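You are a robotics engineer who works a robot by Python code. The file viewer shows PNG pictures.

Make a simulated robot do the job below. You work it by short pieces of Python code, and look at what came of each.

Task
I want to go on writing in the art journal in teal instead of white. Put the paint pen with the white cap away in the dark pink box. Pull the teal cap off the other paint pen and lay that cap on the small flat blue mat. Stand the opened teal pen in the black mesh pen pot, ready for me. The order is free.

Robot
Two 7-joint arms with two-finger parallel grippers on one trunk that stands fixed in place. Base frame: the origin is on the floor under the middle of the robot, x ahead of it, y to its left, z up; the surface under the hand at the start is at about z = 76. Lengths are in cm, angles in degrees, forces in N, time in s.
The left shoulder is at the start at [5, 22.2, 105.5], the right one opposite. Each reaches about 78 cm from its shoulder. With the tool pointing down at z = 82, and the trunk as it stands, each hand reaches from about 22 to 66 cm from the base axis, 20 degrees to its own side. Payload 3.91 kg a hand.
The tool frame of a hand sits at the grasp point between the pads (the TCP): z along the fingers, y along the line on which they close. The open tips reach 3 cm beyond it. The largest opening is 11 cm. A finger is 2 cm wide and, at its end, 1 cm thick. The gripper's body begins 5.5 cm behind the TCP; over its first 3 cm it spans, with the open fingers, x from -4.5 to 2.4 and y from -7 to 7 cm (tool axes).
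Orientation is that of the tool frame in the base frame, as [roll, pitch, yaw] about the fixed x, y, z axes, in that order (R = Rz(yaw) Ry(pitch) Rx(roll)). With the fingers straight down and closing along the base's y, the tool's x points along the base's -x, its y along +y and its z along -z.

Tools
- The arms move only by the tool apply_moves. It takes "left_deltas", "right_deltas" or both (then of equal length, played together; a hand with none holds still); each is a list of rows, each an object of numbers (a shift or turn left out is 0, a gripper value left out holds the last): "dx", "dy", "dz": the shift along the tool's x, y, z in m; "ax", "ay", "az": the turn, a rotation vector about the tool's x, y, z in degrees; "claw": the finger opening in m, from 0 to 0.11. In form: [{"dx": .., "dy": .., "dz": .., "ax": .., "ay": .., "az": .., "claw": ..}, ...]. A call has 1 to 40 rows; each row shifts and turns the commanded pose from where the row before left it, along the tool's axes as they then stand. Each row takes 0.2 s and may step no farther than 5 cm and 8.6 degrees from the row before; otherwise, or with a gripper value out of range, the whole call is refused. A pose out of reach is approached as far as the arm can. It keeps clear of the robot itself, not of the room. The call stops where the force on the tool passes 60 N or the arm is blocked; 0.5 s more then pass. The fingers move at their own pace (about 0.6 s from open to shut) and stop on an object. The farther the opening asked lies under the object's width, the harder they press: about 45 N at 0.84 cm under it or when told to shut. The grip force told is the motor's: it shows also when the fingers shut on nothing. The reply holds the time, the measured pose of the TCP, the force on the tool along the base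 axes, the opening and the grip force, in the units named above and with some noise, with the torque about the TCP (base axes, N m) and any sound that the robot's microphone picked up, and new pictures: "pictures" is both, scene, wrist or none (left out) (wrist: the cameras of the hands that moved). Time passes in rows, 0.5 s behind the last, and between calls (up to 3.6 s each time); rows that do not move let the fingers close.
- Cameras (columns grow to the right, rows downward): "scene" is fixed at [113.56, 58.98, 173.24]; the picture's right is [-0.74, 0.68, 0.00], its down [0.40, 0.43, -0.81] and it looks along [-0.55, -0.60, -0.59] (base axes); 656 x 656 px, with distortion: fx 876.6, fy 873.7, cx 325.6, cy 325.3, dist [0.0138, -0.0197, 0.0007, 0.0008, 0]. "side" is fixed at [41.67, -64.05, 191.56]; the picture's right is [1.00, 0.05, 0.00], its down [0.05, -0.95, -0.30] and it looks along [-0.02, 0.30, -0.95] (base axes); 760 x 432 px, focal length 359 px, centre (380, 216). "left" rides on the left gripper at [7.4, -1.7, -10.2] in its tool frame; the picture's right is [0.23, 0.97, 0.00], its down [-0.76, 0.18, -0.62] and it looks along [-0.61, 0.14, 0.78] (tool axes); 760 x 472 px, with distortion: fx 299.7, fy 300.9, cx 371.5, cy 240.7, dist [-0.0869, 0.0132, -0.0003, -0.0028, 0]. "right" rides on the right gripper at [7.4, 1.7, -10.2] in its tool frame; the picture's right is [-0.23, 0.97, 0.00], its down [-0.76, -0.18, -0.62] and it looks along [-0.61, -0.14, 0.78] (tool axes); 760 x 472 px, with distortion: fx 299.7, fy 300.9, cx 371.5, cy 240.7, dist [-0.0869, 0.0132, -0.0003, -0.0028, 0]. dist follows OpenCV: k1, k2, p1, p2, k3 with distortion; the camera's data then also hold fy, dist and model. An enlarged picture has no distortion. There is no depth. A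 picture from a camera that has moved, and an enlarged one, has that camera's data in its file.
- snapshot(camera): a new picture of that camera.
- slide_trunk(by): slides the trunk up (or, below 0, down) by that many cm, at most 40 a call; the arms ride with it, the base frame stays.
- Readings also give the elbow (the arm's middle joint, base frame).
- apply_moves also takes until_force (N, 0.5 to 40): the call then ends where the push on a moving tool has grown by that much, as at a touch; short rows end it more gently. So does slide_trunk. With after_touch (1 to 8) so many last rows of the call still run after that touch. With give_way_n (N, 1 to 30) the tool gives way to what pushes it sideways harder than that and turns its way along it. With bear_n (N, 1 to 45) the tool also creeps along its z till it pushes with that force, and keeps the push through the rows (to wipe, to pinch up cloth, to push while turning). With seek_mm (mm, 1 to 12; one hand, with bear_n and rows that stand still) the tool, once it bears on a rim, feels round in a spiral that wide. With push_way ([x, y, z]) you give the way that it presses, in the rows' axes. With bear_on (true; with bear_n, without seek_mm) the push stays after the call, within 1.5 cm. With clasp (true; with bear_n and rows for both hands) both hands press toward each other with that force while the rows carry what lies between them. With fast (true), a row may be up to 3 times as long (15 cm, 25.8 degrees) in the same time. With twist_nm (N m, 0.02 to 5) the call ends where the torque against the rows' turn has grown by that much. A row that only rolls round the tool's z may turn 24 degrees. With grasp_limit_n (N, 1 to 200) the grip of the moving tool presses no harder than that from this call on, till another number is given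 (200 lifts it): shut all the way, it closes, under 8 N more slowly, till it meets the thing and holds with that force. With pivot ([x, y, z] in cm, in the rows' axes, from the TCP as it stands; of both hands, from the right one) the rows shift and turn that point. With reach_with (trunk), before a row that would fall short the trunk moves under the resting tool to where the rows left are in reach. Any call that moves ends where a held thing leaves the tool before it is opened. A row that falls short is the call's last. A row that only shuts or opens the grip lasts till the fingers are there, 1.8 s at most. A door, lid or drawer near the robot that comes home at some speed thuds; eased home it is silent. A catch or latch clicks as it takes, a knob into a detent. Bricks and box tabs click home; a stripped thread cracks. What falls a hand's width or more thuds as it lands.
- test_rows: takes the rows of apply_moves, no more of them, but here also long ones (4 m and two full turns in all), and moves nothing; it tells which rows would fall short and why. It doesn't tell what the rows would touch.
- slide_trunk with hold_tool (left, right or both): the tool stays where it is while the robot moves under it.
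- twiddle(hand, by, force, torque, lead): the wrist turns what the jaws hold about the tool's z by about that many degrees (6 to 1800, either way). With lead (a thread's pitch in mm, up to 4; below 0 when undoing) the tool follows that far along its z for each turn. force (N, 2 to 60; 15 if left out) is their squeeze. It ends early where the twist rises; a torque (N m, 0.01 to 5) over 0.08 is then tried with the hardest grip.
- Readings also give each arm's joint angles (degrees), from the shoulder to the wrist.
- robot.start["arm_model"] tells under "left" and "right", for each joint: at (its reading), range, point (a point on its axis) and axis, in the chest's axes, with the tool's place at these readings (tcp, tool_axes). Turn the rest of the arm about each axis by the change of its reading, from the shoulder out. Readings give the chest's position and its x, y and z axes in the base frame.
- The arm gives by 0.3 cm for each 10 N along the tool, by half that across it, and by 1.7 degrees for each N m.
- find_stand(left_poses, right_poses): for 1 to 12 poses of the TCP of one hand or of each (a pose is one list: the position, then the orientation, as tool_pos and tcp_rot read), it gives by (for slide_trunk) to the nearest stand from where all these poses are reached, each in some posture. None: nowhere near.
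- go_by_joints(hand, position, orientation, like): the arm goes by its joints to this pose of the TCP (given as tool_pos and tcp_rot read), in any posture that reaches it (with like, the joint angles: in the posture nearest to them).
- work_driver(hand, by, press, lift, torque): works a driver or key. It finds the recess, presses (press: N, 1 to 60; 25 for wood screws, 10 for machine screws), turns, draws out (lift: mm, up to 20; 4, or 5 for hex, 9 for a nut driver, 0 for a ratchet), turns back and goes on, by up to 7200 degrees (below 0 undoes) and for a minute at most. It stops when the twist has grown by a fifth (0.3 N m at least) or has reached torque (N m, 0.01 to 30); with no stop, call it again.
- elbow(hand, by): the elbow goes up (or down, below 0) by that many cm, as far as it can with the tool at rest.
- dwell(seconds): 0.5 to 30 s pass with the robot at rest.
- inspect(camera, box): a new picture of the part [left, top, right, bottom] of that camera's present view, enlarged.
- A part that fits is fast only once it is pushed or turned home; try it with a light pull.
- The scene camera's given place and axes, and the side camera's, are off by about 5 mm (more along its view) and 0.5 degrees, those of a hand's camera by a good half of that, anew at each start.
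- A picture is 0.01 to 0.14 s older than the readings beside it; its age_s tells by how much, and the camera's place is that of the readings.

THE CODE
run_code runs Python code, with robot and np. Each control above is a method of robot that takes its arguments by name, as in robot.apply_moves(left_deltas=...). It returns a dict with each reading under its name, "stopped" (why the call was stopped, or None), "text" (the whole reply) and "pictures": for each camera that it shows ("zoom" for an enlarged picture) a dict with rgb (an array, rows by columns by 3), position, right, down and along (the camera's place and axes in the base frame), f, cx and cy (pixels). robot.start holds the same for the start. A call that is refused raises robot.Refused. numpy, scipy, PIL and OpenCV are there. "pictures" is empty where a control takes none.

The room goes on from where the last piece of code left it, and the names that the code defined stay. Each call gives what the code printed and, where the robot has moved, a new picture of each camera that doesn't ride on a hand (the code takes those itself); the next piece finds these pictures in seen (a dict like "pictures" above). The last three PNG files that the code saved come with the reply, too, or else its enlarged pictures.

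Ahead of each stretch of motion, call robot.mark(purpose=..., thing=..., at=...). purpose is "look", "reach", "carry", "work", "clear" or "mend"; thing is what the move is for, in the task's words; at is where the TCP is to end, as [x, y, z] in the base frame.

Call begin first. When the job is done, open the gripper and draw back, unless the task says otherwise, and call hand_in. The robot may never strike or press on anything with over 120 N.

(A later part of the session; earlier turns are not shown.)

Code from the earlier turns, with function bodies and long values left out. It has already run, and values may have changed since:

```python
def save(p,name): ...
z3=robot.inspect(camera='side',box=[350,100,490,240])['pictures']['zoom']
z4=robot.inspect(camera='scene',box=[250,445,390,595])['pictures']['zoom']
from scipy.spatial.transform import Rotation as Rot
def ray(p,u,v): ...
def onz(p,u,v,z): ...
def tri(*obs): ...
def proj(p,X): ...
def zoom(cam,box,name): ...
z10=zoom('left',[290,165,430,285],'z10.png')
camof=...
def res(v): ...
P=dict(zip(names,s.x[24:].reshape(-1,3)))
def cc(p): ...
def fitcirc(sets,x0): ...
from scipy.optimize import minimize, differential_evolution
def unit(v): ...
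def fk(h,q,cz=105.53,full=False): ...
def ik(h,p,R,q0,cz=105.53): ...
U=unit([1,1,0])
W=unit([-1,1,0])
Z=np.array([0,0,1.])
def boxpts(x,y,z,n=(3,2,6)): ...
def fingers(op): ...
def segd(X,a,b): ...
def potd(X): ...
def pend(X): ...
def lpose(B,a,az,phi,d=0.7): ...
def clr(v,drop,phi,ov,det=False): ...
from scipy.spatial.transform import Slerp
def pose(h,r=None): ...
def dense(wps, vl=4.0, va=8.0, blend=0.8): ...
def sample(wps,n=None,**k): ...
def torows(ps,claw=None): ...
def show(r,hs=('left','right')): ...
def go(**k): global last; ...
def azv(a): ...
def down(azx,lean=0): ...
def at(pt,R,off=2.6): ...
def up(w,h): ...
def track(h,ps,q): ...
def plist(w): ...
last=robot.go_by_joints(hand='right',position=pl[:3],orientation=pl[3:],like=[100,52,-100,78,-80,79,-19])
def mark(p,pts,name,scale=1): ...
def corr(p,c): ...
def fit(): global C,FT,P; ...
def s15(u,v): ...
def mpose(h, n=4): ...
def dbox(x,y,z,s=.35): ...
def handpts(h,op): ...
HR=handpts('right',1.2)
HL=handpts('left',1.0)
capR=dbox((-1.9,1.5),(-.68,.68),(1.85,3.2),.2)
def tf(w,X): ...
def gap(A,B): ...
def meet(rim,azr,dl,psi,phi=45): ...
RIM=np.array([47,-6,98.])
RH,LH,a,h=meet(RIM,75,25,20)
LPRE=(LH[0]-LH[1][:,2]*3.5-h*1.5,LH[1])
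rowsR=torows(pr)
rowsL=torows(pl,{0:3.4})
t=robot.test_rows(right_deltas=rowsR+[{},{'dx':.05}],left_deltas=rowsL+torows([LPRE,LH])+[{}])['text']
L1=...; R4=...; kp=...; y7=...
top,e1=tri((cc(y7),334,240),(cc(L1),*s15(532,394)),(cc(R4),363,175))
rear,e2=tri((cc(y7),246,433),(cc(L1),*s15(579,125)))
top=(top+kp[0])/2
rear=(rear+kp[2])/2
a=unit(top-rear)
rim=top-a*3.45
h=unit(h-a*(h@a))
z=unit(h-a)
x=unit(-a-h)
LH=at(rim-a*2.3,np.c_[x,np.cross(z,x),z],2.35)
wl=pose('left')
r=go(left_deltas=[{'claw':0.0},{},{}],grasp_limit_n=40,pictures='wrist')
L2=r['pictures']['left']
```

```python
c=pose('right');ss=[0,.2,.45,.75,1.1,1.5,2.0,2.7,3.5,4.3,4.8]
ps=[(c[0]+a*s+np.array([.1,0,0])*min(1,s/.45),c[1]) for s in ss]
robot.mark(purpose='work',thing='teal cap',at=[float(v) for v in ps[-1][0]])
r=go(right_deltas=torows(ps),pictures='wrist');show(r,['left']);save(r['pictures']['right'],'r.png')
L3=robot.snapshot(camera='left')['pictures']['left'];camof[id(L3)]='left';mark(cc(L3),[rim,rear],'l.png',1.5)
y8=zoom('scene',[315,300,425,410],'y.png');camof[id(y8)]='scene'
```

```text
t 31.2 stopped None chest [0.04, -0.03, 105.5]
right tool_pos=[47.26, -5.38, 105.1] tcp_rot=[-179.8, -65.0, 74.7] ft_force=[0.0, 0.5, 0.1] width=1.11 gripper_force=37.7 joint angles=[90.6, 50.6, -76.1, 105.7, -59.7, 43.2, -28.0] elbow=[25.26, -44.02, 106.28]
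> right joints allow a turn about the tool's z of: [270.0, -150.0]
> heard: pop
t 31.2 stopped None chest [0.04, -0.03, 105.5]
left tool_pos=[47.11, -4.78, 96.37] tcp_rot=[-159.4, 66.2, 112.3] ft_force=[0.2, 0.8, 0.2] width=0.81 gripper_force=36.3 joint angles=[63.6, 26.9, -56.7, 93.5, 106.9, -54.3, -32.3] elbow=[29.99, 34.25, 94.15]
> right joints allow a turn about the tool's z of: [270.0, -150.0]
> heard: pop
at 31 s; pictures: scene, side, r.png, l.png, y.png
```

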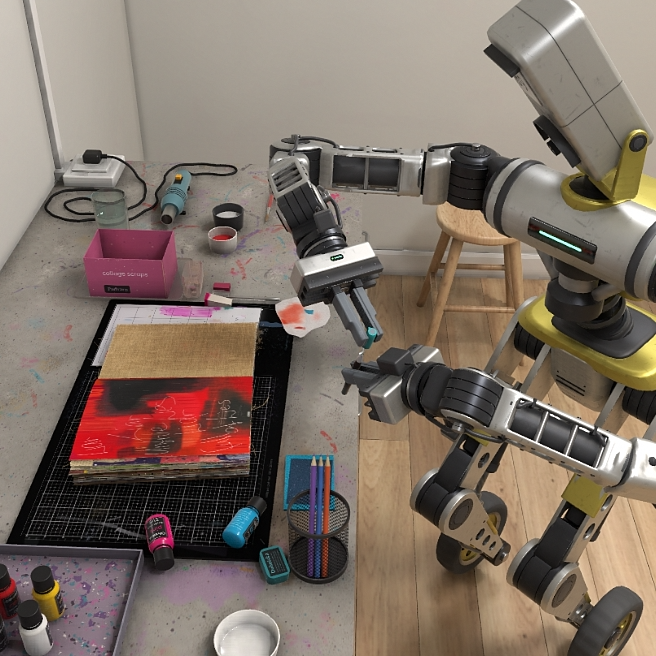

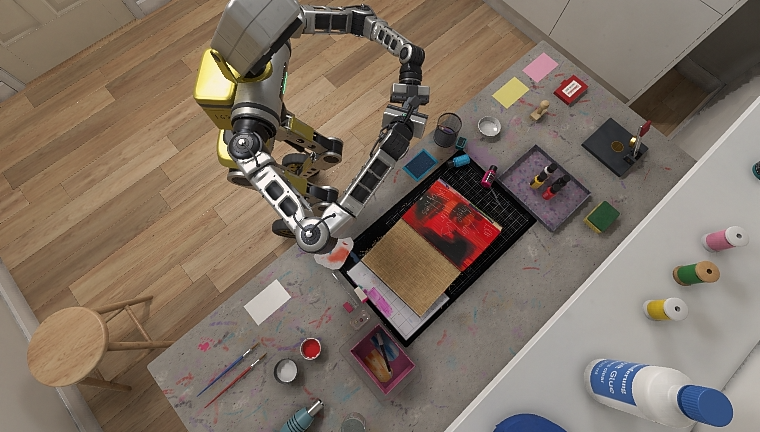

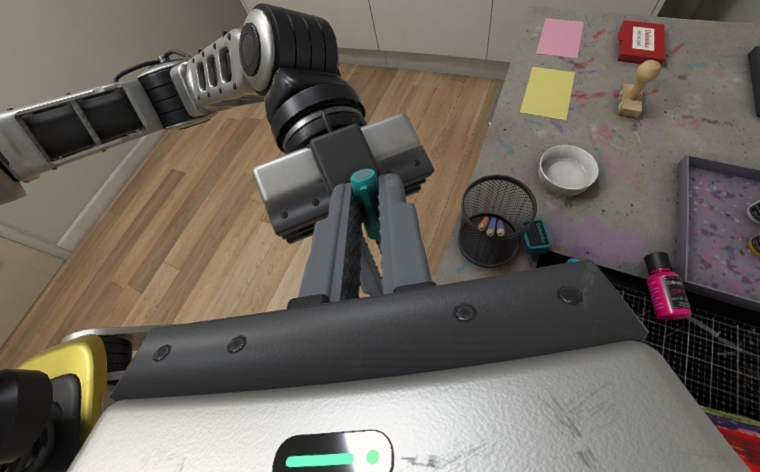

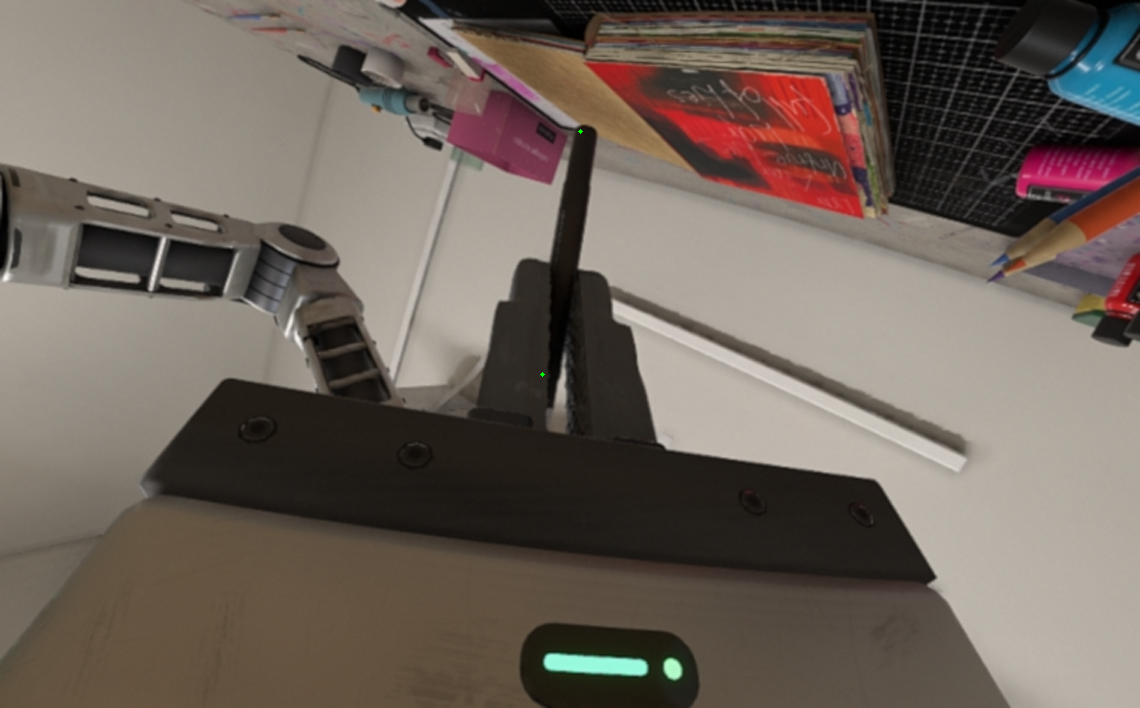

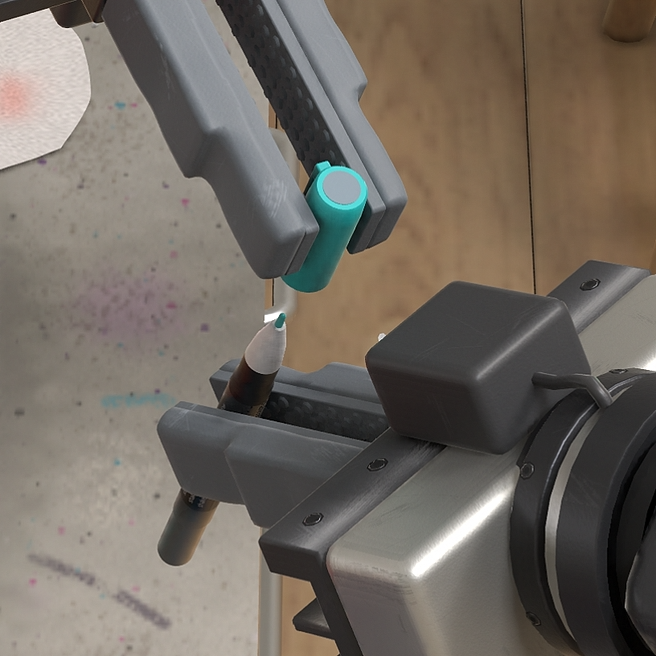

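```python
w1=zoom('right',[435,160,565,280],'w1.png');camof[id(w1)]='right'
w2=zoom('side',[415,100,485,160],'w2.png');camof[id(w2)]='side'
w3=zoom('scene',[265,475,375,590],'w3.png');camof[id(w3)]='scene'
pc,e=fitcirc([(cc(z4),[(189,295),(455,292),(320,400),(270,200),(375,202),(230,373),(415,372)]),(cc(z10),[(357,312),(552,305),(455,234),(452,386)]),(cc(z3),[(435,72),(508,72),(471,40),(471,105)])],[62,2,85,4]);print(pc,e)
def ring(c,r,z,n=24):return [np.array([c[0]+r*np.cos(t),c[1]+r*np.sin(t),z]) for t in np.linspace(0,2*np.pi,n,endpoint=False)]
pb=[onz(cc(z4),285,570,76.55),onz(cc(z4),316,574,76.55),onz(cc(z4),349,571,76.55)];print(pb)
for p,nm in((w1,'w1'),(w2,'w2'),(w3,'w3')):mark(cc(p),ring(pc,pc[3],pc[2])+ring(pc,4.1,76)+pb+[P['pen_or'],P['pen_pu']],nm+'.png')
```

```text
[61.54  2.12 85.34  3.98] [-0.05  0.    0.04  0.06  0.03  0.05  0.06 -0.03 -0.1  -0.08 -0.02  0.02
 -0.06  0.04  0.03]
[array([64.46,  3.81, 76.55]), array([63.86,  4.55, 76.55]), array([63.04,  5.14, 76.55])]
at 31 s; pictures: w1.png, w2.png, w3.png
```

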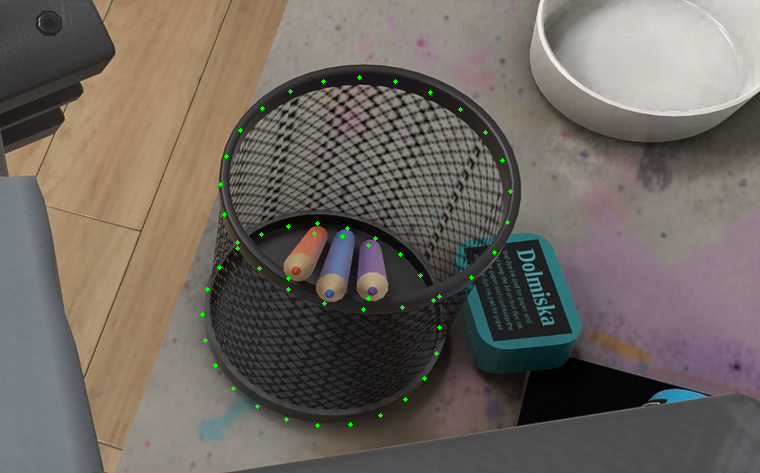

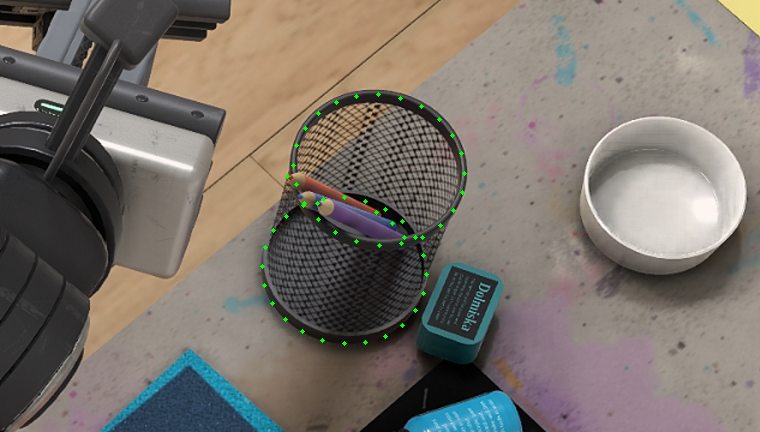

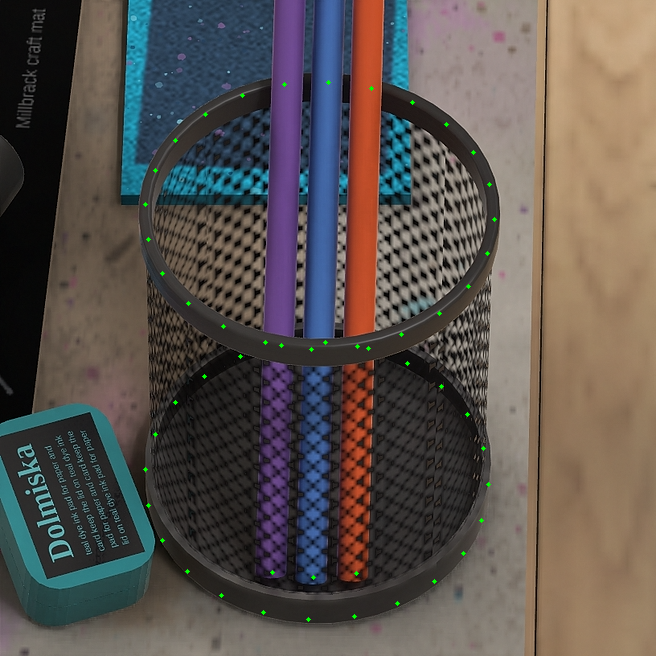

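```python
POT=np.array([61.6,2.17,0])
tipb=tri((cc(w1),330,294),(cc(z4),332,34),(cc(L3),*s15(991,265)))[0];print(tipb)
pencils=[(pb[0],P['pen_pu']),(pb[1],tipb),(pb[2],P['pen_or'])]
def potd(X):
    r=np.hypot(*(X[:,:2]-POT[:2]).T);dz=X[:,2]-85.42
    return np.where(dz<0,4.0-r,np.hypot(4-r,dz))-0.2
REAR=np.array([4.42,0,6.47]);AL=unit([-1,0,-1])
def lp(B,a,az):
    h=unit(azv(az)-a*(azv(az)@a));z=unit(h-a);x=unit(-a-h);R=np.c_[x,np.cross(z,x),z];return B-R@REAR,R
def fing(op):
    o=[]
    for s in(1,-1):o+=[boxpts((-1,1),(s*op/2,s*(op/2+1.05)),(.5,3),(4,2,7)),boxpts((-1,1),(s*op/2,s*(op/2+1.5)),(-5.5,.5),(4,2,16))]
    return np.vstack(o)
FP=fing(1.6)
def clr(v,drop,det=False):
    bu,bw,lu,lw,az=v
    a=unit(Z+lu*U+lw*W);B=POT+bu*U+bw*W+(76.35+drop)*Z
    w=lp(B,a,az);X=tf(w,FP)
    Pn=np.vstack([B+np.linspace(0,11.8,25)[:,None]*a,B-np.linspace(0,drop,4)[:,None]*Z])
    c=[potd(X).min(),pend(X).min(),potd(Pn).min()-.47,pend(Pn).min()-.5]
    return (np.round(c,2),w[0]) if det else -min(c)
for drop in(1,1.8,2.5,3.2):
   for b in([(-3,3),(1.5,3.2)],[(-3,3),(-3.2,-1.5)]):
    s=differential_evolution(clr,b+[(-.45,.45),(-.45,.45),(-80,-5)],args=(drop,),seed=2,maxiter=90,popsize=18,polish=False)
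    print(drop,s.x,clr(s.x,drop,True))
```

```text
[57.22 -2.24 90.02]
1 [  2.44   2.31  -0.17  -0.38 -37.47] (array([-0.03, -0.03, -0.03, -0.02]), array([61.62,  3.52, 84.92]))
1 [-0.08 -2.37  0.2   0.15 -6.35] (array([0.12, 0.12, 0.96, 0.12]), array([62.02,  2.47, 84.82]))
1.8 [ 1.54  2.61 -0.04 -0.36 -8.19] (array([0.17, 0.17, 0.3 , 0.17]), array([61.05,  3.17, 85.74]))
1.8 [ 0.11 -2.62  0.15  0.22 -5.26] (array([0.29, 0.29, 0.7 , 0.29]), array([61.72,  2.46, 85.49]))
2.5 [  1.26   2.66  -0.03  -0.32 -16.51] (array([0.38, 0.4 , 0.38, 0.38]), array([60.74,  3.47, 86.54]))
2.5 [ 0.09 -2.84  0.13  0.28 -5.36] (array([0.46, 0.46, 0.49, 0.46]), array([61.47,  2.45, 86.03]))
3.2 [  0.92   2.63  -0.06  -0.2  -67.03] (array([0.55, 0.66, 0.54, 0.54]), array([60.57,  4.6 , 87.38]))
3.2 [  1.    -2.55  -0.05   0.24 -34.76] (array([0.6 , 0.6 , 0.59, 0.6 ]), array([61.41,  2.9 , 86.68]))
at 31 s; pictures: none, as the robot has not moved
```

```python
ap=unit(Z+.14*U+.24*W);Bp=POT+.1*U-2.68*W+78.3*Z;LP=lp(Bp,ap,-8)
penL=REAR+np.linspace(0,11.8,30)[:,None]*AL
for s in(0,.5,1,2,3,4,6,9):
    w=(LP[0]+ap*s,LP[1]);print(s,np.round([potd(tf(w,fing(.9))).min(),pend(tf(w,fing(.9))).min(),potd(tf(w,penL)).min()-.5,pend(tf(w,penL)).min()-.5],2))
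LHOV=(LP[0]+ap*9.5,LP[1])
MAT=np.mean([P[k] for k in('m1','m2','m3','m4')],axis=0);print(MAT)
for azm in(10,0,-15,-30,-45):
    Mt=at([52.4,-10.1,76.9],down(azm),2.55);print(azm,[round(pend(tf(up(Mt,z),HR)).min(),1) for z in(0,3,6)],round(gap(tf(up(Mt,4),HR),tf(LHOV,HL)),1))
Mt=at([52.4,-10.1,76.9],down(-5),2.55)
c=pose('right');cl=pose('left')
def sl(A,B,t):return Slerp([0,1],Rot.from_matrix([A,B]))(t).as_matrix()
pr=sample([c,(c[0]+[-.5,-4,.8],c[1]),(np.array([49.5,-16,94.]),sl(c[1],Mt[1],.65)),up(Mt,3.5)],blend=.9);n=len(pr)-1
pl=sample([cl,(cl[0]+[1,3,.6],sl(cl[1],LP[1],.12)),(np.array([56,3.5,101.5]),sl(cl[1],LP[1],.6)),(LHOV[0]+ap*4,sl(cl[1],LP[1],.92)),LHOV],n=n,blend=.9)
for i,(w,v) in enumerate(zip(pr,pl)):
    X=tf(w,np.vstack([HR,capR]));Y=tf(v,np.vstack([HL,penL]));print(i,w[0],v[0],'hands',round(gap(X,Y),1),'pencils',round(pend(X).min(),1),round(pend(Y).min(),1),'pot',round(np.abs(potd(Y)).min(),1))
rowsR=torows(pr);rowsL=torows(pl)
print(robot.test_rows(right_deltas=rowsR,left_deltas=rowsL)['text'])
print(max(np.linalg.norm([r['ax'],r['ay'],r['az']]) for r in rowsR+rowsL))
```

```text
0 [0.44 0.4  0.62 0.31]
0.5 [0.5  0.73 0.73 0.31]
1 [0.48 1.07 0.84 0.31]
2 [0.69 1.75 1.05 0.31]
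3 [1.25 2.44 1.25 0.31]
4 [1.67 3.12 1.43 0.5 ]
6 [3.01 4.38 1.72 1.52]
9 [5.7  6.31 2.29 3.45]
[53.01 -9.22 76.18]
10 [np.float64(3.2), np.float64(3.2), np.float64(3.3)] 5.5
0 [np.float64(2.6), np.float64(2.6), np.float64(2.7)] 5.7
-15 [np.float64(2.2), np.float64(2.2), np.float64(2.3)] 5.8
-30 [np.float64(2.6), np.float64(2.6), np.float64(2.7)] 5.5
-45 [np.float64(2.4), np.float64(2.4), np.float64(2.5)] 5.1
0 [ 47.26  -5.38 105.1 ] [47.11 -4.78 96.37] hands 1.2 pencils 14.2 6.7 pot 10.8
1 [ 47.17  -6.47 105.16] [47.38 -4.18 96.53] hands 1.4 pencils 14.5 7.2 pot 10.9
2 [ 47.05  -8.56 105.05] [48.03 -2.91 96.91] hands 4.0 pencils 15.0 8.2 pot 11.3
3 [ 47.16 -10.08 104.23] [48.91 -1.66 97.43] hands 4.8 pencils 15.0 7.6 pot 11.9
4 [ 47.44 -10.99 102.97] [49.95 -0.66 98.02] hands 5.5 pencils 14.5 6.9 pot 11.0
5 [ 47.75 -11.77 101.61] [51.07  0.18 98.67] hands 5.9 pencils 14.1 5.6 pot 10.0
6 [ 48.06 -12.53 100.24] [52.23  0.97 99.33] hands 7.4 pencils 13.4 4.4 pot 9.3
7 [ 48.38 -13.29  98.87] [53.39  1.75 99.97] hands 9.6 pencils 12.8 3.5 pot 8.8
8 [ 48.69 -14.05  97.5 ] [ 54.54   2.5  100.51] hands 11.6 pencils 12.4 3.3 pot 8.5
9 [ 49.02 -14.77  96.11] [ 55.66   3.22 100.79] hands 13.4 pencils 12.2 3.6 pot 8.4
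10 [ 49.38 -15.23  94.6 ] [ 56.75   3.86 100.7 ] hands 13.7 pencils 12.1 4.0 pot 8.1
11 [ 49.84 -15.03  92.75] [ 57.8    4.44 100.28] hands 13.1 pencils 11.5 4.7 pot 7.8
12 [ 50.4  -14.12  90.57] [58.81  4.95 99.6 ] hands 11.9 pencils 10.8 5.3 pot 7.5
13 [ 51.01 -12.92  88.23] [59.7   5.29 98.62] hands 10.1 pencils 8.4 5.7 pot 6.8
14 [ 51.63 -11.66  85.87] [60.38  5.32 97.16] hands 8.1 pencils 5.2 5.4 pot 5.2
15 [ 52.16 -10.58  83.85] [60.8   5.1  95.52] hands 6.6 pencils 3.1 4.7 pot 3.7
16 [ 52.4  -10.1   82.95] [60.96  4.96 94.73] hands 6.1 pencils 2.3 4.3 pot 3.1
every row is in reach
7.434498649653706
at 31 s; pictures: scene, side
```

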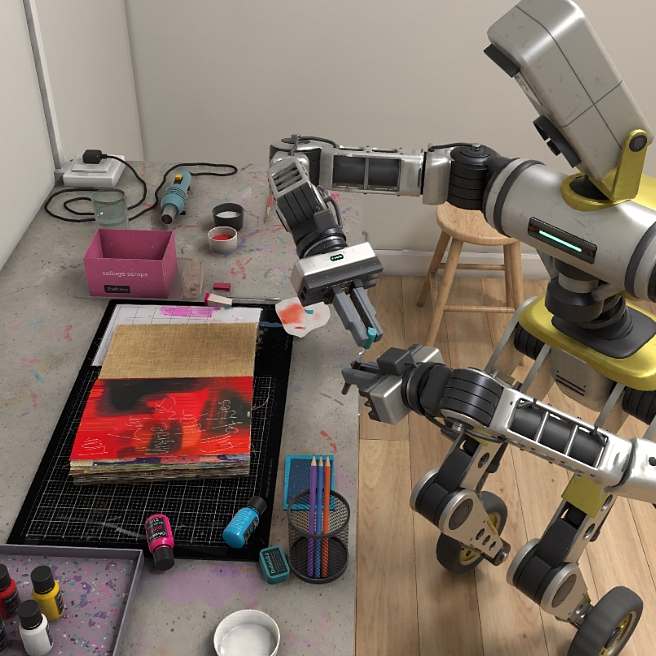

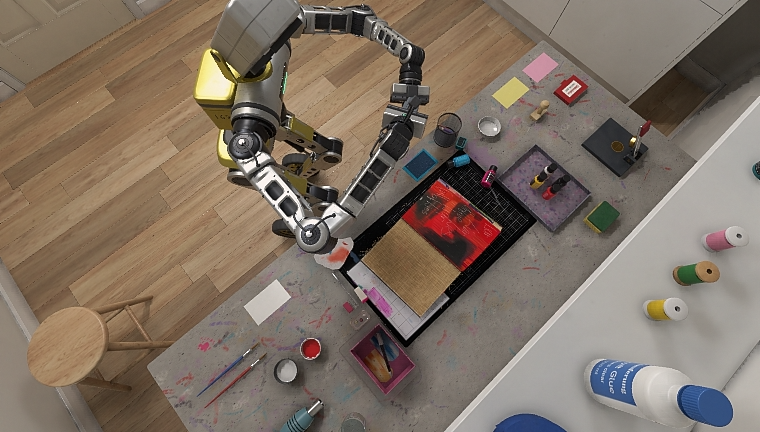

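```python
BL=HL[HL[:,2]<-5.4];print('body to pencils',pend(tf(LP,BL)).min())
BLs=np.vstack([dbox((-2.4,2.4),(-6.2,6.2),(-10.5,-5.5),1.0),dbox((6.5,10.5),(-3.7,-.1),(-13.7,-9.5),1.5)])
def clr(v,drop,det=False):
    bu,bw,lu,lw,az=v
    a=unit(Z+lu*U+lw*W);B=POT+bu*U+bw*W+(76.35+drop)*Z
    w=lp(B,a,az);X=tf(w,FP)
    Pn=np.vstack([B+np.linspace(0,11.8,25)[:,None]*a,B-np.linspace(0,drop,4)[:,None]*Z])
    c=[potd(X).min(),pend(X).min(),potd(Pn).min()-.47,pend(Pn).min()-.5,pend(tf(w,BLs)).min()-.8]
    return (np.round(c,2),w[0]) if det else -min(c)
for drop in(1.8,2.3,2.8):
   for b in([(-3,3),(1.5,3.2)],[(-3,3),(-3.2,-1.5)]):
    s=differential_evolution(clr,b+[(-.45,.45),(-.45,.45),(-80,-5)],args=(drop,),seed=2,maxiter=90,popsize=18,polish=False)
    print(drop,s.x,clr(s.x,drop,True))
```

```text
body to pencils -0.12975890745806795
1.8 [  2.51   2.05  -0.23  -0.35 -54.43] (array([0.09, 0.09, 0.09, 0.09, 0.1 ]), array([61.66,  3.53, 85.76]))
1.8 [  2.03  -1.96  -0.15   0.16 -35.32] (array([0.13, 0.13, 0.51, 0.13, 0.6 ]), array([61.59,  3.11, 85.4 ]))
2.3 [  2.15   2.2   -0.18  -0.32 -47.82] (array([0.25, 0.25, 0.25, 0.25, 0.28]), array([61.33,  3.65, 86.32]))
2.3 [ -0.94  -2.73   0.25   0.21 -22.9 ] (array([0.34, 0.34, 0.45, 0.34, 0.37]), array([61.76,  2.48, 85.84]))
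2.8 [  1.38   2.53  -0.12  -0.22 -70.81] (array([0.45, 0.46, 0.45, 0.45, 4.44]), array([60.89,  4.45, 86.97]))
2.8 [  1.85  -2.19  -0.15   0.23 -37.75] (array([0.45, 0.45, 0.46, 0.45, 1.37]), array([61.36,  3.22, 86.23]))
at 31 s; pictures: none, as the robot has not moved
```

```python
s=differential_evolution(clr,[(-3,1),(-3.2,-1.5),(0,.45),(-.45,.45),(-28,-26.5)],args=(2.3,),seed=2,maxiter=90,popsize=18,polish=False);print(s.x,clr(s.x,2.3,True))
VP=s.x
ap=unit(Z+VP[2]*U+VP[3]*W);Bp=POT+VP[0]*U+VP[1]*W+78.65*Z;LP=lp(Bp,ap,VP[4])
for s in(0,.5,1,2,3,4,6,9):
    w=(LP[0]+ap*s,LP[1]);print(s,np.round([potd(tf(w,fing(.9))).min(),pend(tf(w,fing(.9))).min(),potd(tf(w,penL)).min()-.5,pend(tf(w,penL)).min()-.5,pend(tf(w,BL)).min()],2))
LHOV=(LP[0]+ap*8.5,LP[1])
Mt=at([52.4,-10.1,76.9],down(5),2.55)
pr=sample([c,(c[0]+[-.5,-4,.8],c[1]),(np.array([49.5,-16,94.]),sl(c[1],Mt[1],.65)),up(Mt,3)],blend=.9);n=len(pr)-1
pl=sample([cl,(cl[0]+[1,3,.6],sl(cl[1],LP[1],.12)),(np.array([56,3.5,101.5]),sl(cl[1],LP[1],.6)),(LHOV[0]+ap*4,sl(cl[1],LP[1],.92)),LHOV],n=n,blend=.9)
for i,(w,v) in enumerate(zip(pr,pl)):
    X=tf(w,np.vstack([HR,capR]));Y=tf(v,np.vstack([HL,penL]));print(i,w[0],v[0],'hands',round(gap(X,Y),1),'pencils',round(pend(X).min(),1),round(pend(Y).min(),1),'pot',round(np.abs(potd(Y)).min(),1))
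rowsR=torows(pr);rowsL=torows(pl)
print(robot.test_rows(right_deltas=rowsR,left_deltas=rowsL)['text'])
print(max(np.linalg.norm([r['ax'],r['ay'],r['az']]) for r in rowsR+rowsL))
```

```text
[ -0.74  -2.67   0.22   0.2  -26.54] (array([0.31, 0.31, 0.56, 0.31, 0.64]), array([61.73,  2.56, 85.86]))
0 [0.49 0.46 0.53 0.31 1.44]
0.5 [0.47 0.79 0.65 0.31 1.75]
1 [0.46 1.08 0.77 0.31 2.1 ]
2 [0.89 1.7  1.   0.31 2.78]
3 [1.37 2.32 1.21 0.31 3.48]
4 [1.8  2.98 1.41 0.41 4.18]
6 [3.24 4.37 1.72 1.41 5.78]
9 [5.94 6.52 2.45 3.46 8.5 ]
0 [ 47.26  -5.38 105.1 ] [47.11 -4.78 96.37] hands 1.2 pencils 14.2 6.7 pot 10.8
1 [ 47.17  -6.48 105.15] [47.44 -4.17 96.56] hands 1.4 pencils 14.5 7.1 pot 10.9
2 [ 47.06  -8.6  105.  ] [48.21 -2.86 97.01] hands 4.1 pencils 15.0 8.1 pot 11.3
3 [ 47.19 -10.16 104.09] [49.23 -1.53 97.6 ] hands 4.8 pencils 15.0 7.5 pot 11.9
4 [ 47.49 -11.13 102.73] [50.37 -0.43 98.27] hands 5.6 pencils 14.4 6.8 pot 10.8
5 [ 47.83 -11.96 101.26] [51.61  0.52 98.97] hands 6.3 pencils 13.9 5.3 pot 9.9
6 [ 48.17 -12.79  99.78] [52.89  1.4  99.64] hands 8.3 pencils 13.1 4.1 pot 9.2
7 [ 48.51 -13.61  98.3 ] [ 54.19   2.24 100.2 ] hands 10.7 pencils 12.6 3.4 pot 8.7
8 [ 48.85 -14.41  96.81] [ 55.51   3.04 100.48] hands 12.5 pencils 12.3 3.2 pot 8.3
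9 [ 49.22 -15.06  95.23] [ 56.87   3.78 100.36] hands 14.5 pencils 12.1 3.5 pot 7.8
10 [ 49.67 -15.13  93.35] [58.22  4.44 99.84] hands 15.2 pencils 11.8 4.1 pot 7.3
11 [ 50.25 -14.38  91.01] [59.49  4.97 98.96] hands 14.2 pencils 11.0 4.8 pot 6.9
12 [ 50.9  -13.14  88.41] [60.54  5.29 97.77] hands 12.4 pencils 9.4 5.0 pot 6.4
13 [ 51.57 -11.79  85.75] [61.26  5.3  96.24] hands 10.0 pencils 6.0 4.6 pot 4.6
14 [ 52.14 -10.62  83.47] [61.66  5.11 94.72] hands 8.2 pencils 3.8 4.0 pot 3.2
15 [ 52.4  -10.1   82.45] [61.8   4.99 94.01] hands 7.5 pencils 2.9 3.6 pot 2.7
every row is in reach
7.474234946806549
at 31 s; pictures: scene, side
```

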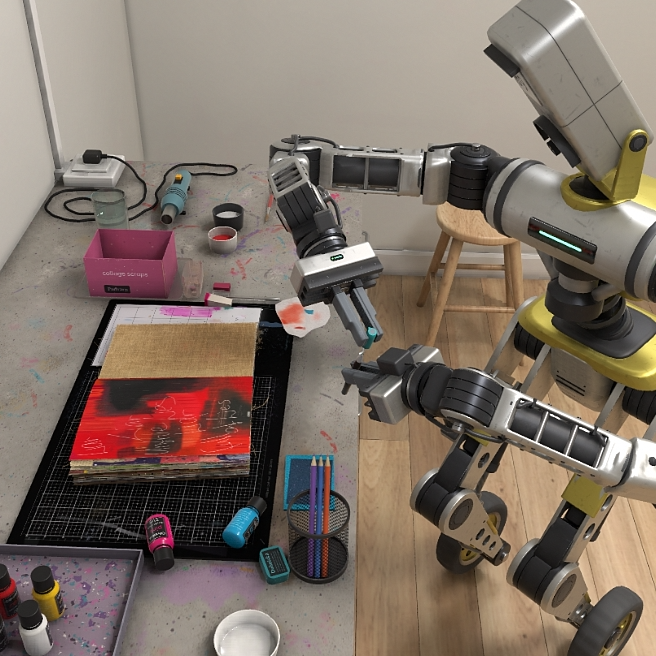

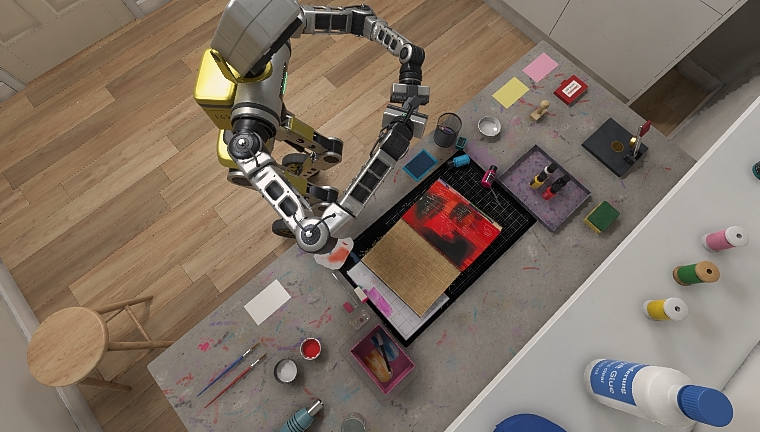

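```python
Mt=(np.array([52.4,-10.1,79.62]),Mt[1])
robot.mark(purpose='carry',thing='teal cap',at=[float(v) for v in Mt[0]])
r=go(right_deltas=rowsR,left_deltas=rowsL,pictures='wrist')
L4=r['pictures']['left'];R5=r['pictures']['right'];camof[id(L4)]='left';camof[id(R5)]='right'
wl=pose('left')
mark(cc(L4),ring(POT,4,85.5)+[tf(wl,REAR),Bp]+[p for pp in pencils for p in pp],'l.png',1.5);mark(cc(R5),[P[k] for k in('m1','m2','m3','m4')]+[[52.4,-10.1,76.3]],'r.png')
y=zoom('scene',[255,400,395,590],'y.png');camof[id(y)]='scene';mark(cc(y),tf(wl,penL[[0,-1]]),'y.png')
```

```text
t 34.7 stopped None chest [0.03, -0.02, 105.5]
left tool_pos=[61.5, 4.85, 94.04] tcp_rot=[-156.3, 49.2, 172.1] ft_force=[0.5, 1.0, -0.6] width=0.81 gripper_force=36.6 joint angles=[75.8, 30.2, -69.2, 86.9, 61.3, -51.3, 38.0] elbow=[30.88, 35.69, 99.65]
right tool_pos=[52.2, -10.14, 82.34] tcp_rot=[179.8, 0.1, 4.8] ft_force=[-1.0, -0.5, -1.6] width=1.11 gripper_force=37.3 joint angles=[95.2, 21.0, -106.6, 74.8, -81.4, 77.4, 47.3] elbow=[33.54, -31.15, 107.34]
> left joints allow a turn about the tool's z of: [240.0, -180.0]
> right joints allow a turn about the tool's z of: [140.0, -220.0]
at 35 s; pictures: scene, side, l.png, r.png, y.png
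```

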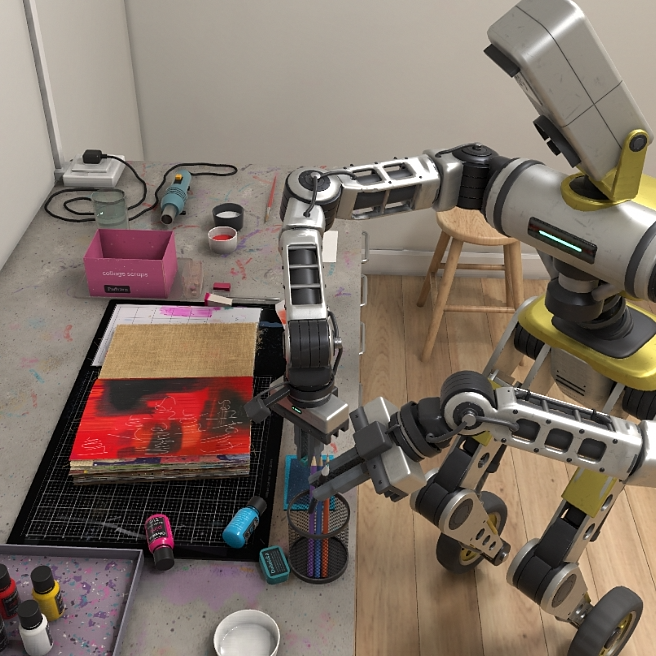

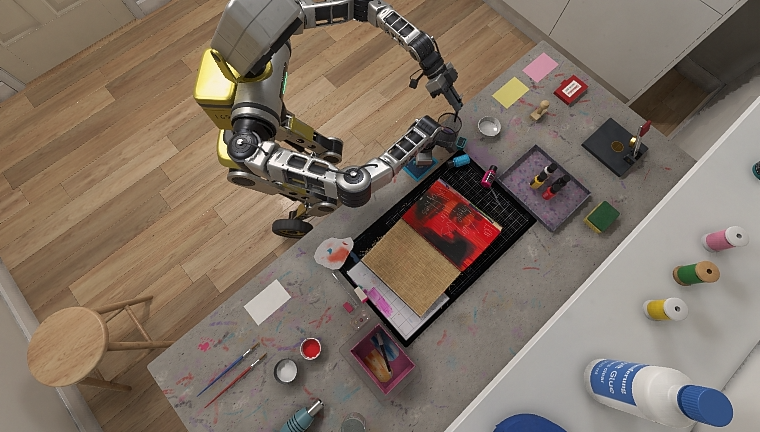

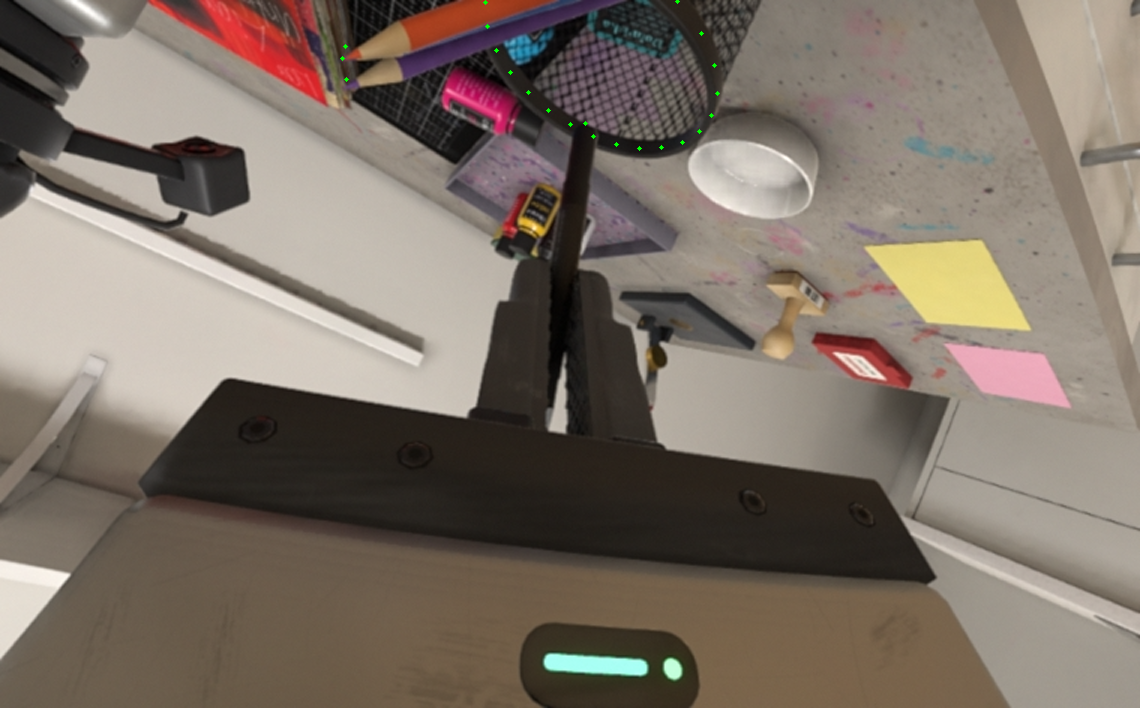

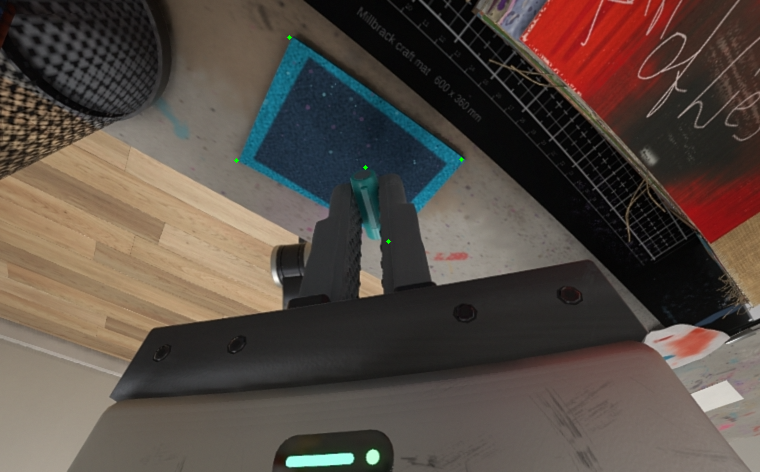

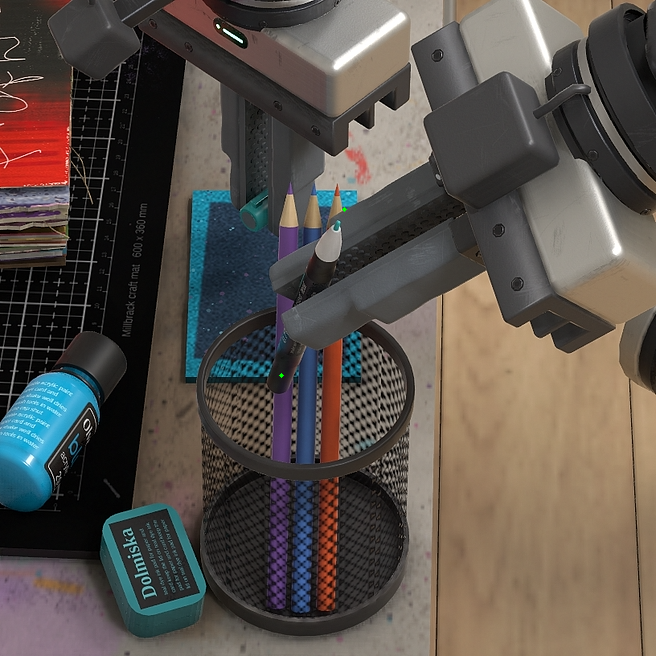

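```python
Mt=(np.array([52.5,-9.95,79.55]),Mt[1]);LRD=[last]
robot.mark(purpose='carry',thing='teal cap',at=[float(v) for v in Mt[0]])
r=go(right_deltas=torows(sample([pose('right'),Mt],vl=1.0)),pictures='wrist');LRD.append(r);save(r['pictures']['right'],'r.png')
y=zoom('scene',[260,425,360,525],'y.png')
```

```text
t 36.2 stopped None chest [0.03, -0.01, 105.5]
right tool_pos=[52.72, -9.91, 79.47] tcp_rot=[179.8, 0.1, 4.9] ft_force=[0.0, -0.3, 0.1] width=1.11 gripper_force=37.7 joint angles=[92.0, 19.5, -107.4, 72.0, -82.9, 74.9, 46.3] elbow=[33.86, -30.32, 105.72]
> right joints allow a turn about the tool's z of: [130.0, -210.0]
at 36 s; pictures: scene, side, r.png, y.png
```

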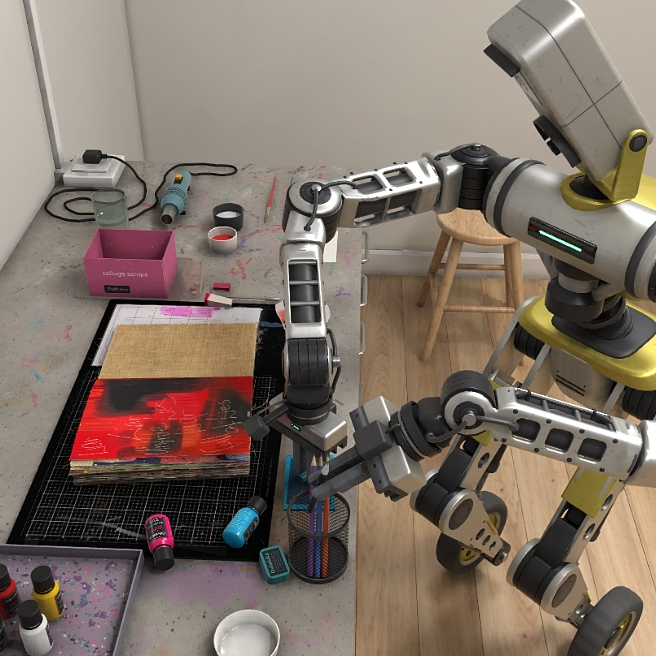

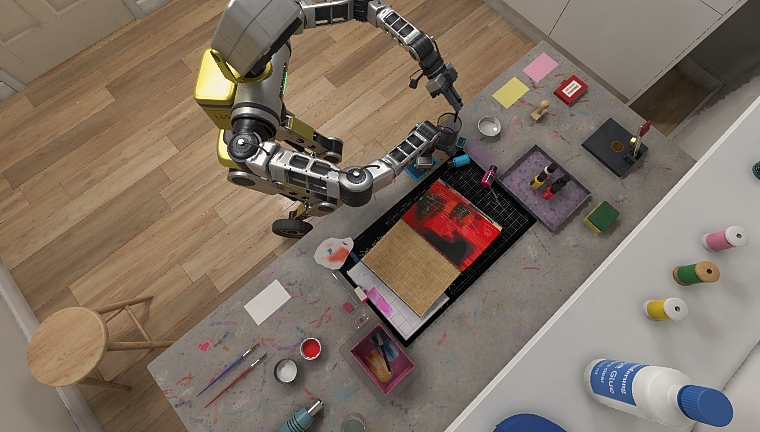

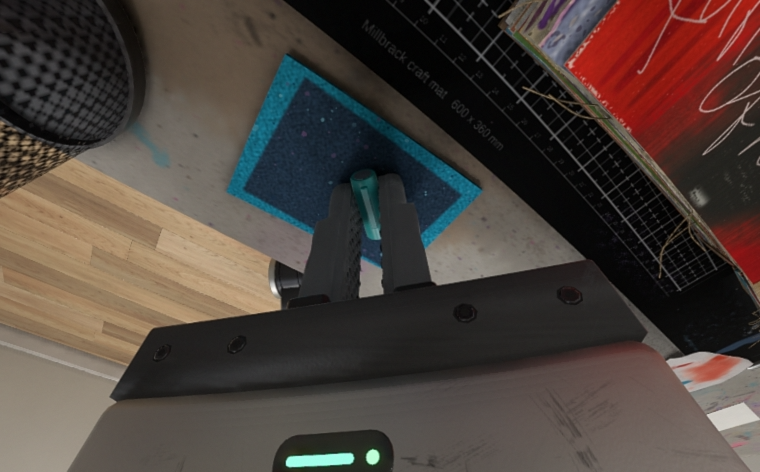

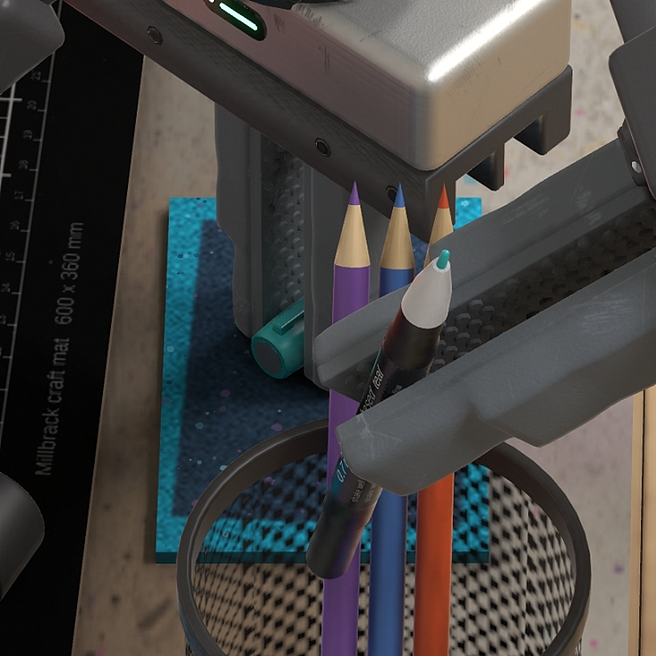

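```python
c=pose('right');RE=(np.array([44,-23,96.]),c[1])
robot.mark(purpose='clear',thing='teal cap',at=[float(v) for v in RE[0]])
r=go(right_deltas=[{'dz':.0005,'claw':.02},{'claw':.034},{}]+torows(sample([c,up(c,5),RE],vl=3.2,blend=.6),{3:6}));LRD.append(r)
print([x['left_tool_pos'] for x in LRD],[x['left_tcp_rot'] for x in LRD],[fk('left',x['left_joint angles'],x['chest position'][2])[0] for x in LRD],LHOV[0])
wl=(np.mean([pose('left',x)[0] for x in LRD],axis=0),Rot.from_matrix([pose('left',x)[1] for x in LRD]).mean().as_matrix())
v1=zoom('scene',[260,445,370,555],'v1.png');camof[id(v1)]='scene';v2=zoom('side',[400,90,490,185],'v2.png');camof[id(v2)]='side'
v3=zoom('left',[210,0,510,190],'v3.png');camof[id(v3)]='left'
for p,nm in((v1,'v1'),(v2,'v2'),(v3,'v3')):mark(cc(p),ring(POT,4,85.5)+list(tf(wl,penL[[0,-2]]))+[p for pp in pencils for p in pp],nm+'.png')
```

```text
t 39.8 stopped None chest [0.03, -0.02, 105.46]
right tool_pos=[43.96, -23.28, 96.05] tcp_rot=[179.9, -0.1, 4.9] ft_force=[0.2, 0.4, -1.4] width=6.02 gripper_force=0.0 joint angles=[113.7, 50.4, -102.9, 101.4, -74.4, 92.7, 44.7] elbow=[23.74, -43.89, 113.36]
> right joints allow a turn about the tool's z of: [130.0, -210.0]
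[[61.5, 4.85, 94.04], [61.48, 4.87, 94.04], [61.5, 4.9, 94.11]] [[-156.3, 49.2, 172.1], [-156.0, 49.6, 172.4], [-156.1, 49.4, 171.9]] [array([61.61,  4.86, 94.07]), array([61.59,  4.86, 94.12]), array([61.62,  4.95, 94.16])] [61.8   4.99 94.01]
at 40 s; pictures: scene, side, v1.png, v2.png, v3.png
```

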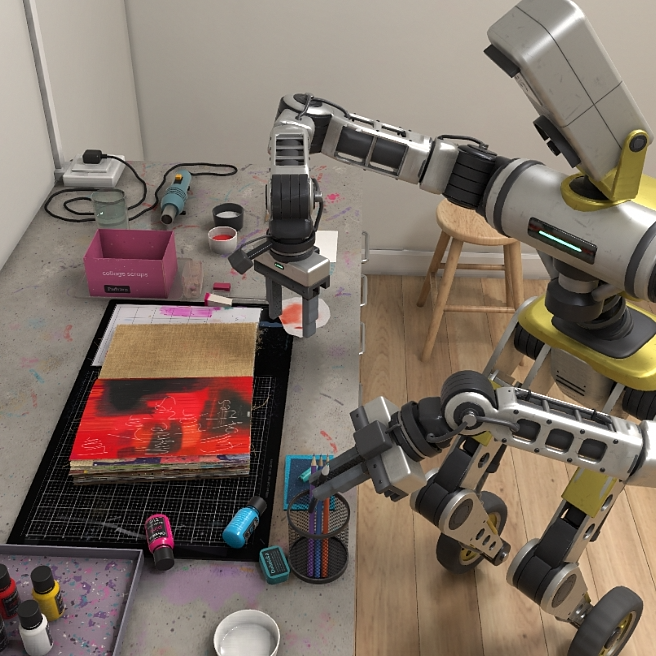

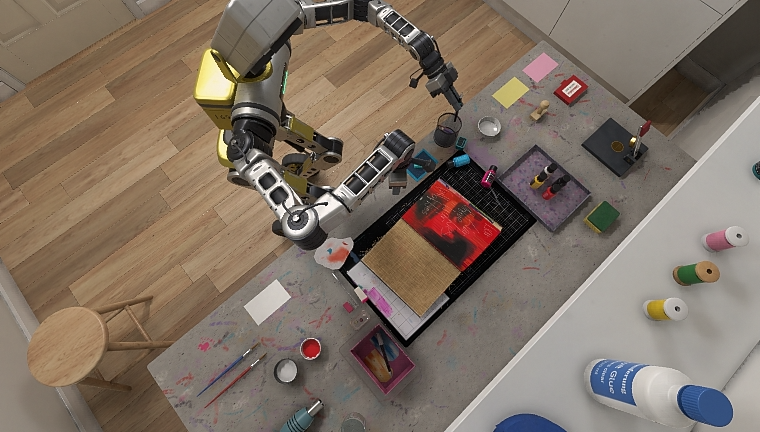

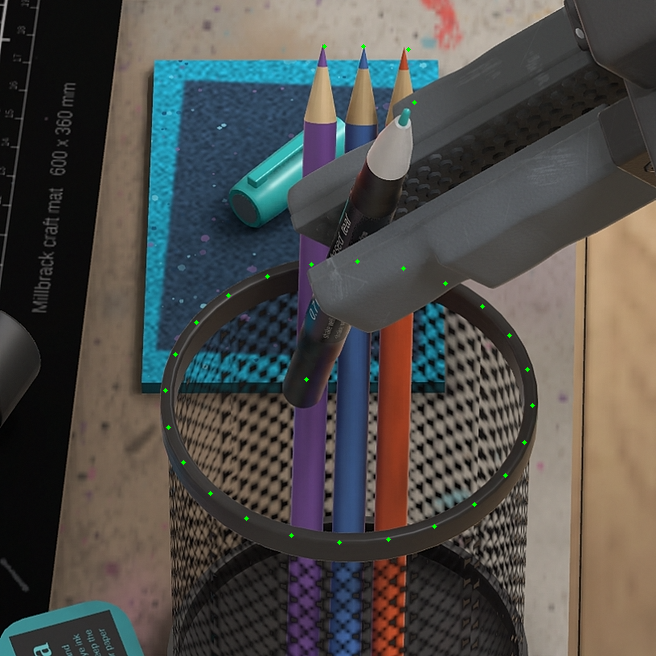

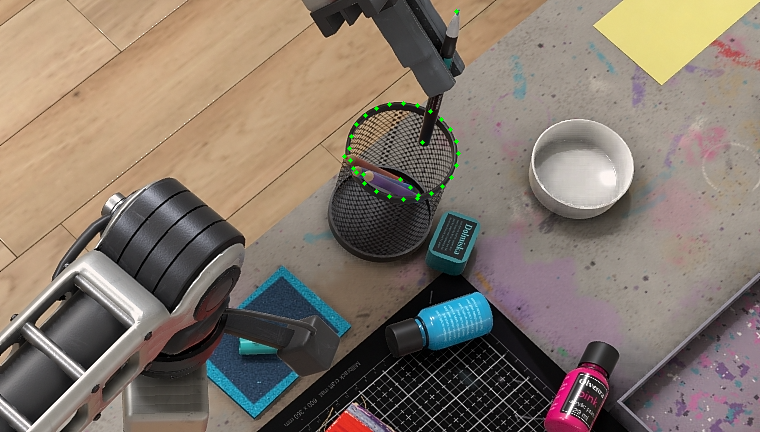

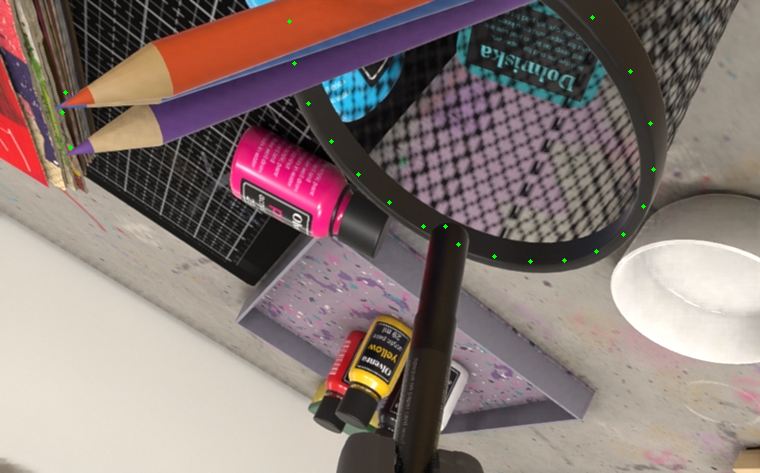

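```python
st=(np.array([61.62,4.89,94.05]),wl[1]);L1st=(LP[0]+ap*1.8,LP[1])
robot.mark(purpose='carry',thing='opened teal pen',at=[float(v) for v in LP[0]])
r=go(left_deltas=torows(sample([st,L1st],vl=1.1)));print(L1st[0],fk('left',r['left_joint angles'],r['chest position'][2])[0])
wl=pose('left')
def look3():
    global v1,v2,v3
    v1=zoom('scene',[265,470,380,585],'v1.png');camof[id(v1)]='scene';v2=zoom('side',[415,95,485,160],'v2.png');camof[id(v2)]='side'
    v3=zoom('left',[210,0,510,260],'v3.png');camof[id(v3)]='left'
    for p,nm in((v1,'v1'),(v2,'v2'),(v3,'v3')):mark(cc(p),ring(POT,4,85.5)+list(tf(pose('left'),penL[[0,-2]]))+[p for pp in pencils for p in pp],nm+'.png')
look3()
```

```text
t 42.4 stopped None chest [0.02, -0.04, 105.61]
left tool_pos=[61.82, 3.22, 87.67] tcp_rot=[-156.1, 49.4, 171.9] ft_force=[0.1, 0.0, 0.1] width=0.81 gripper_force=36.0 joint angles=[69.7, 27.4, -72.2, 83.8, 54.7, -44.4, 39.7] elbow=[30.98, 34.09, 96.6]
> left joints allow a turn about the tool's z of: [330.0, -180.0]
[61.74  3.08 87.59] [61.78  3.1  87.65]
at 42 s; pictures: scene, side, v1.png, v2.png, v3.png
```

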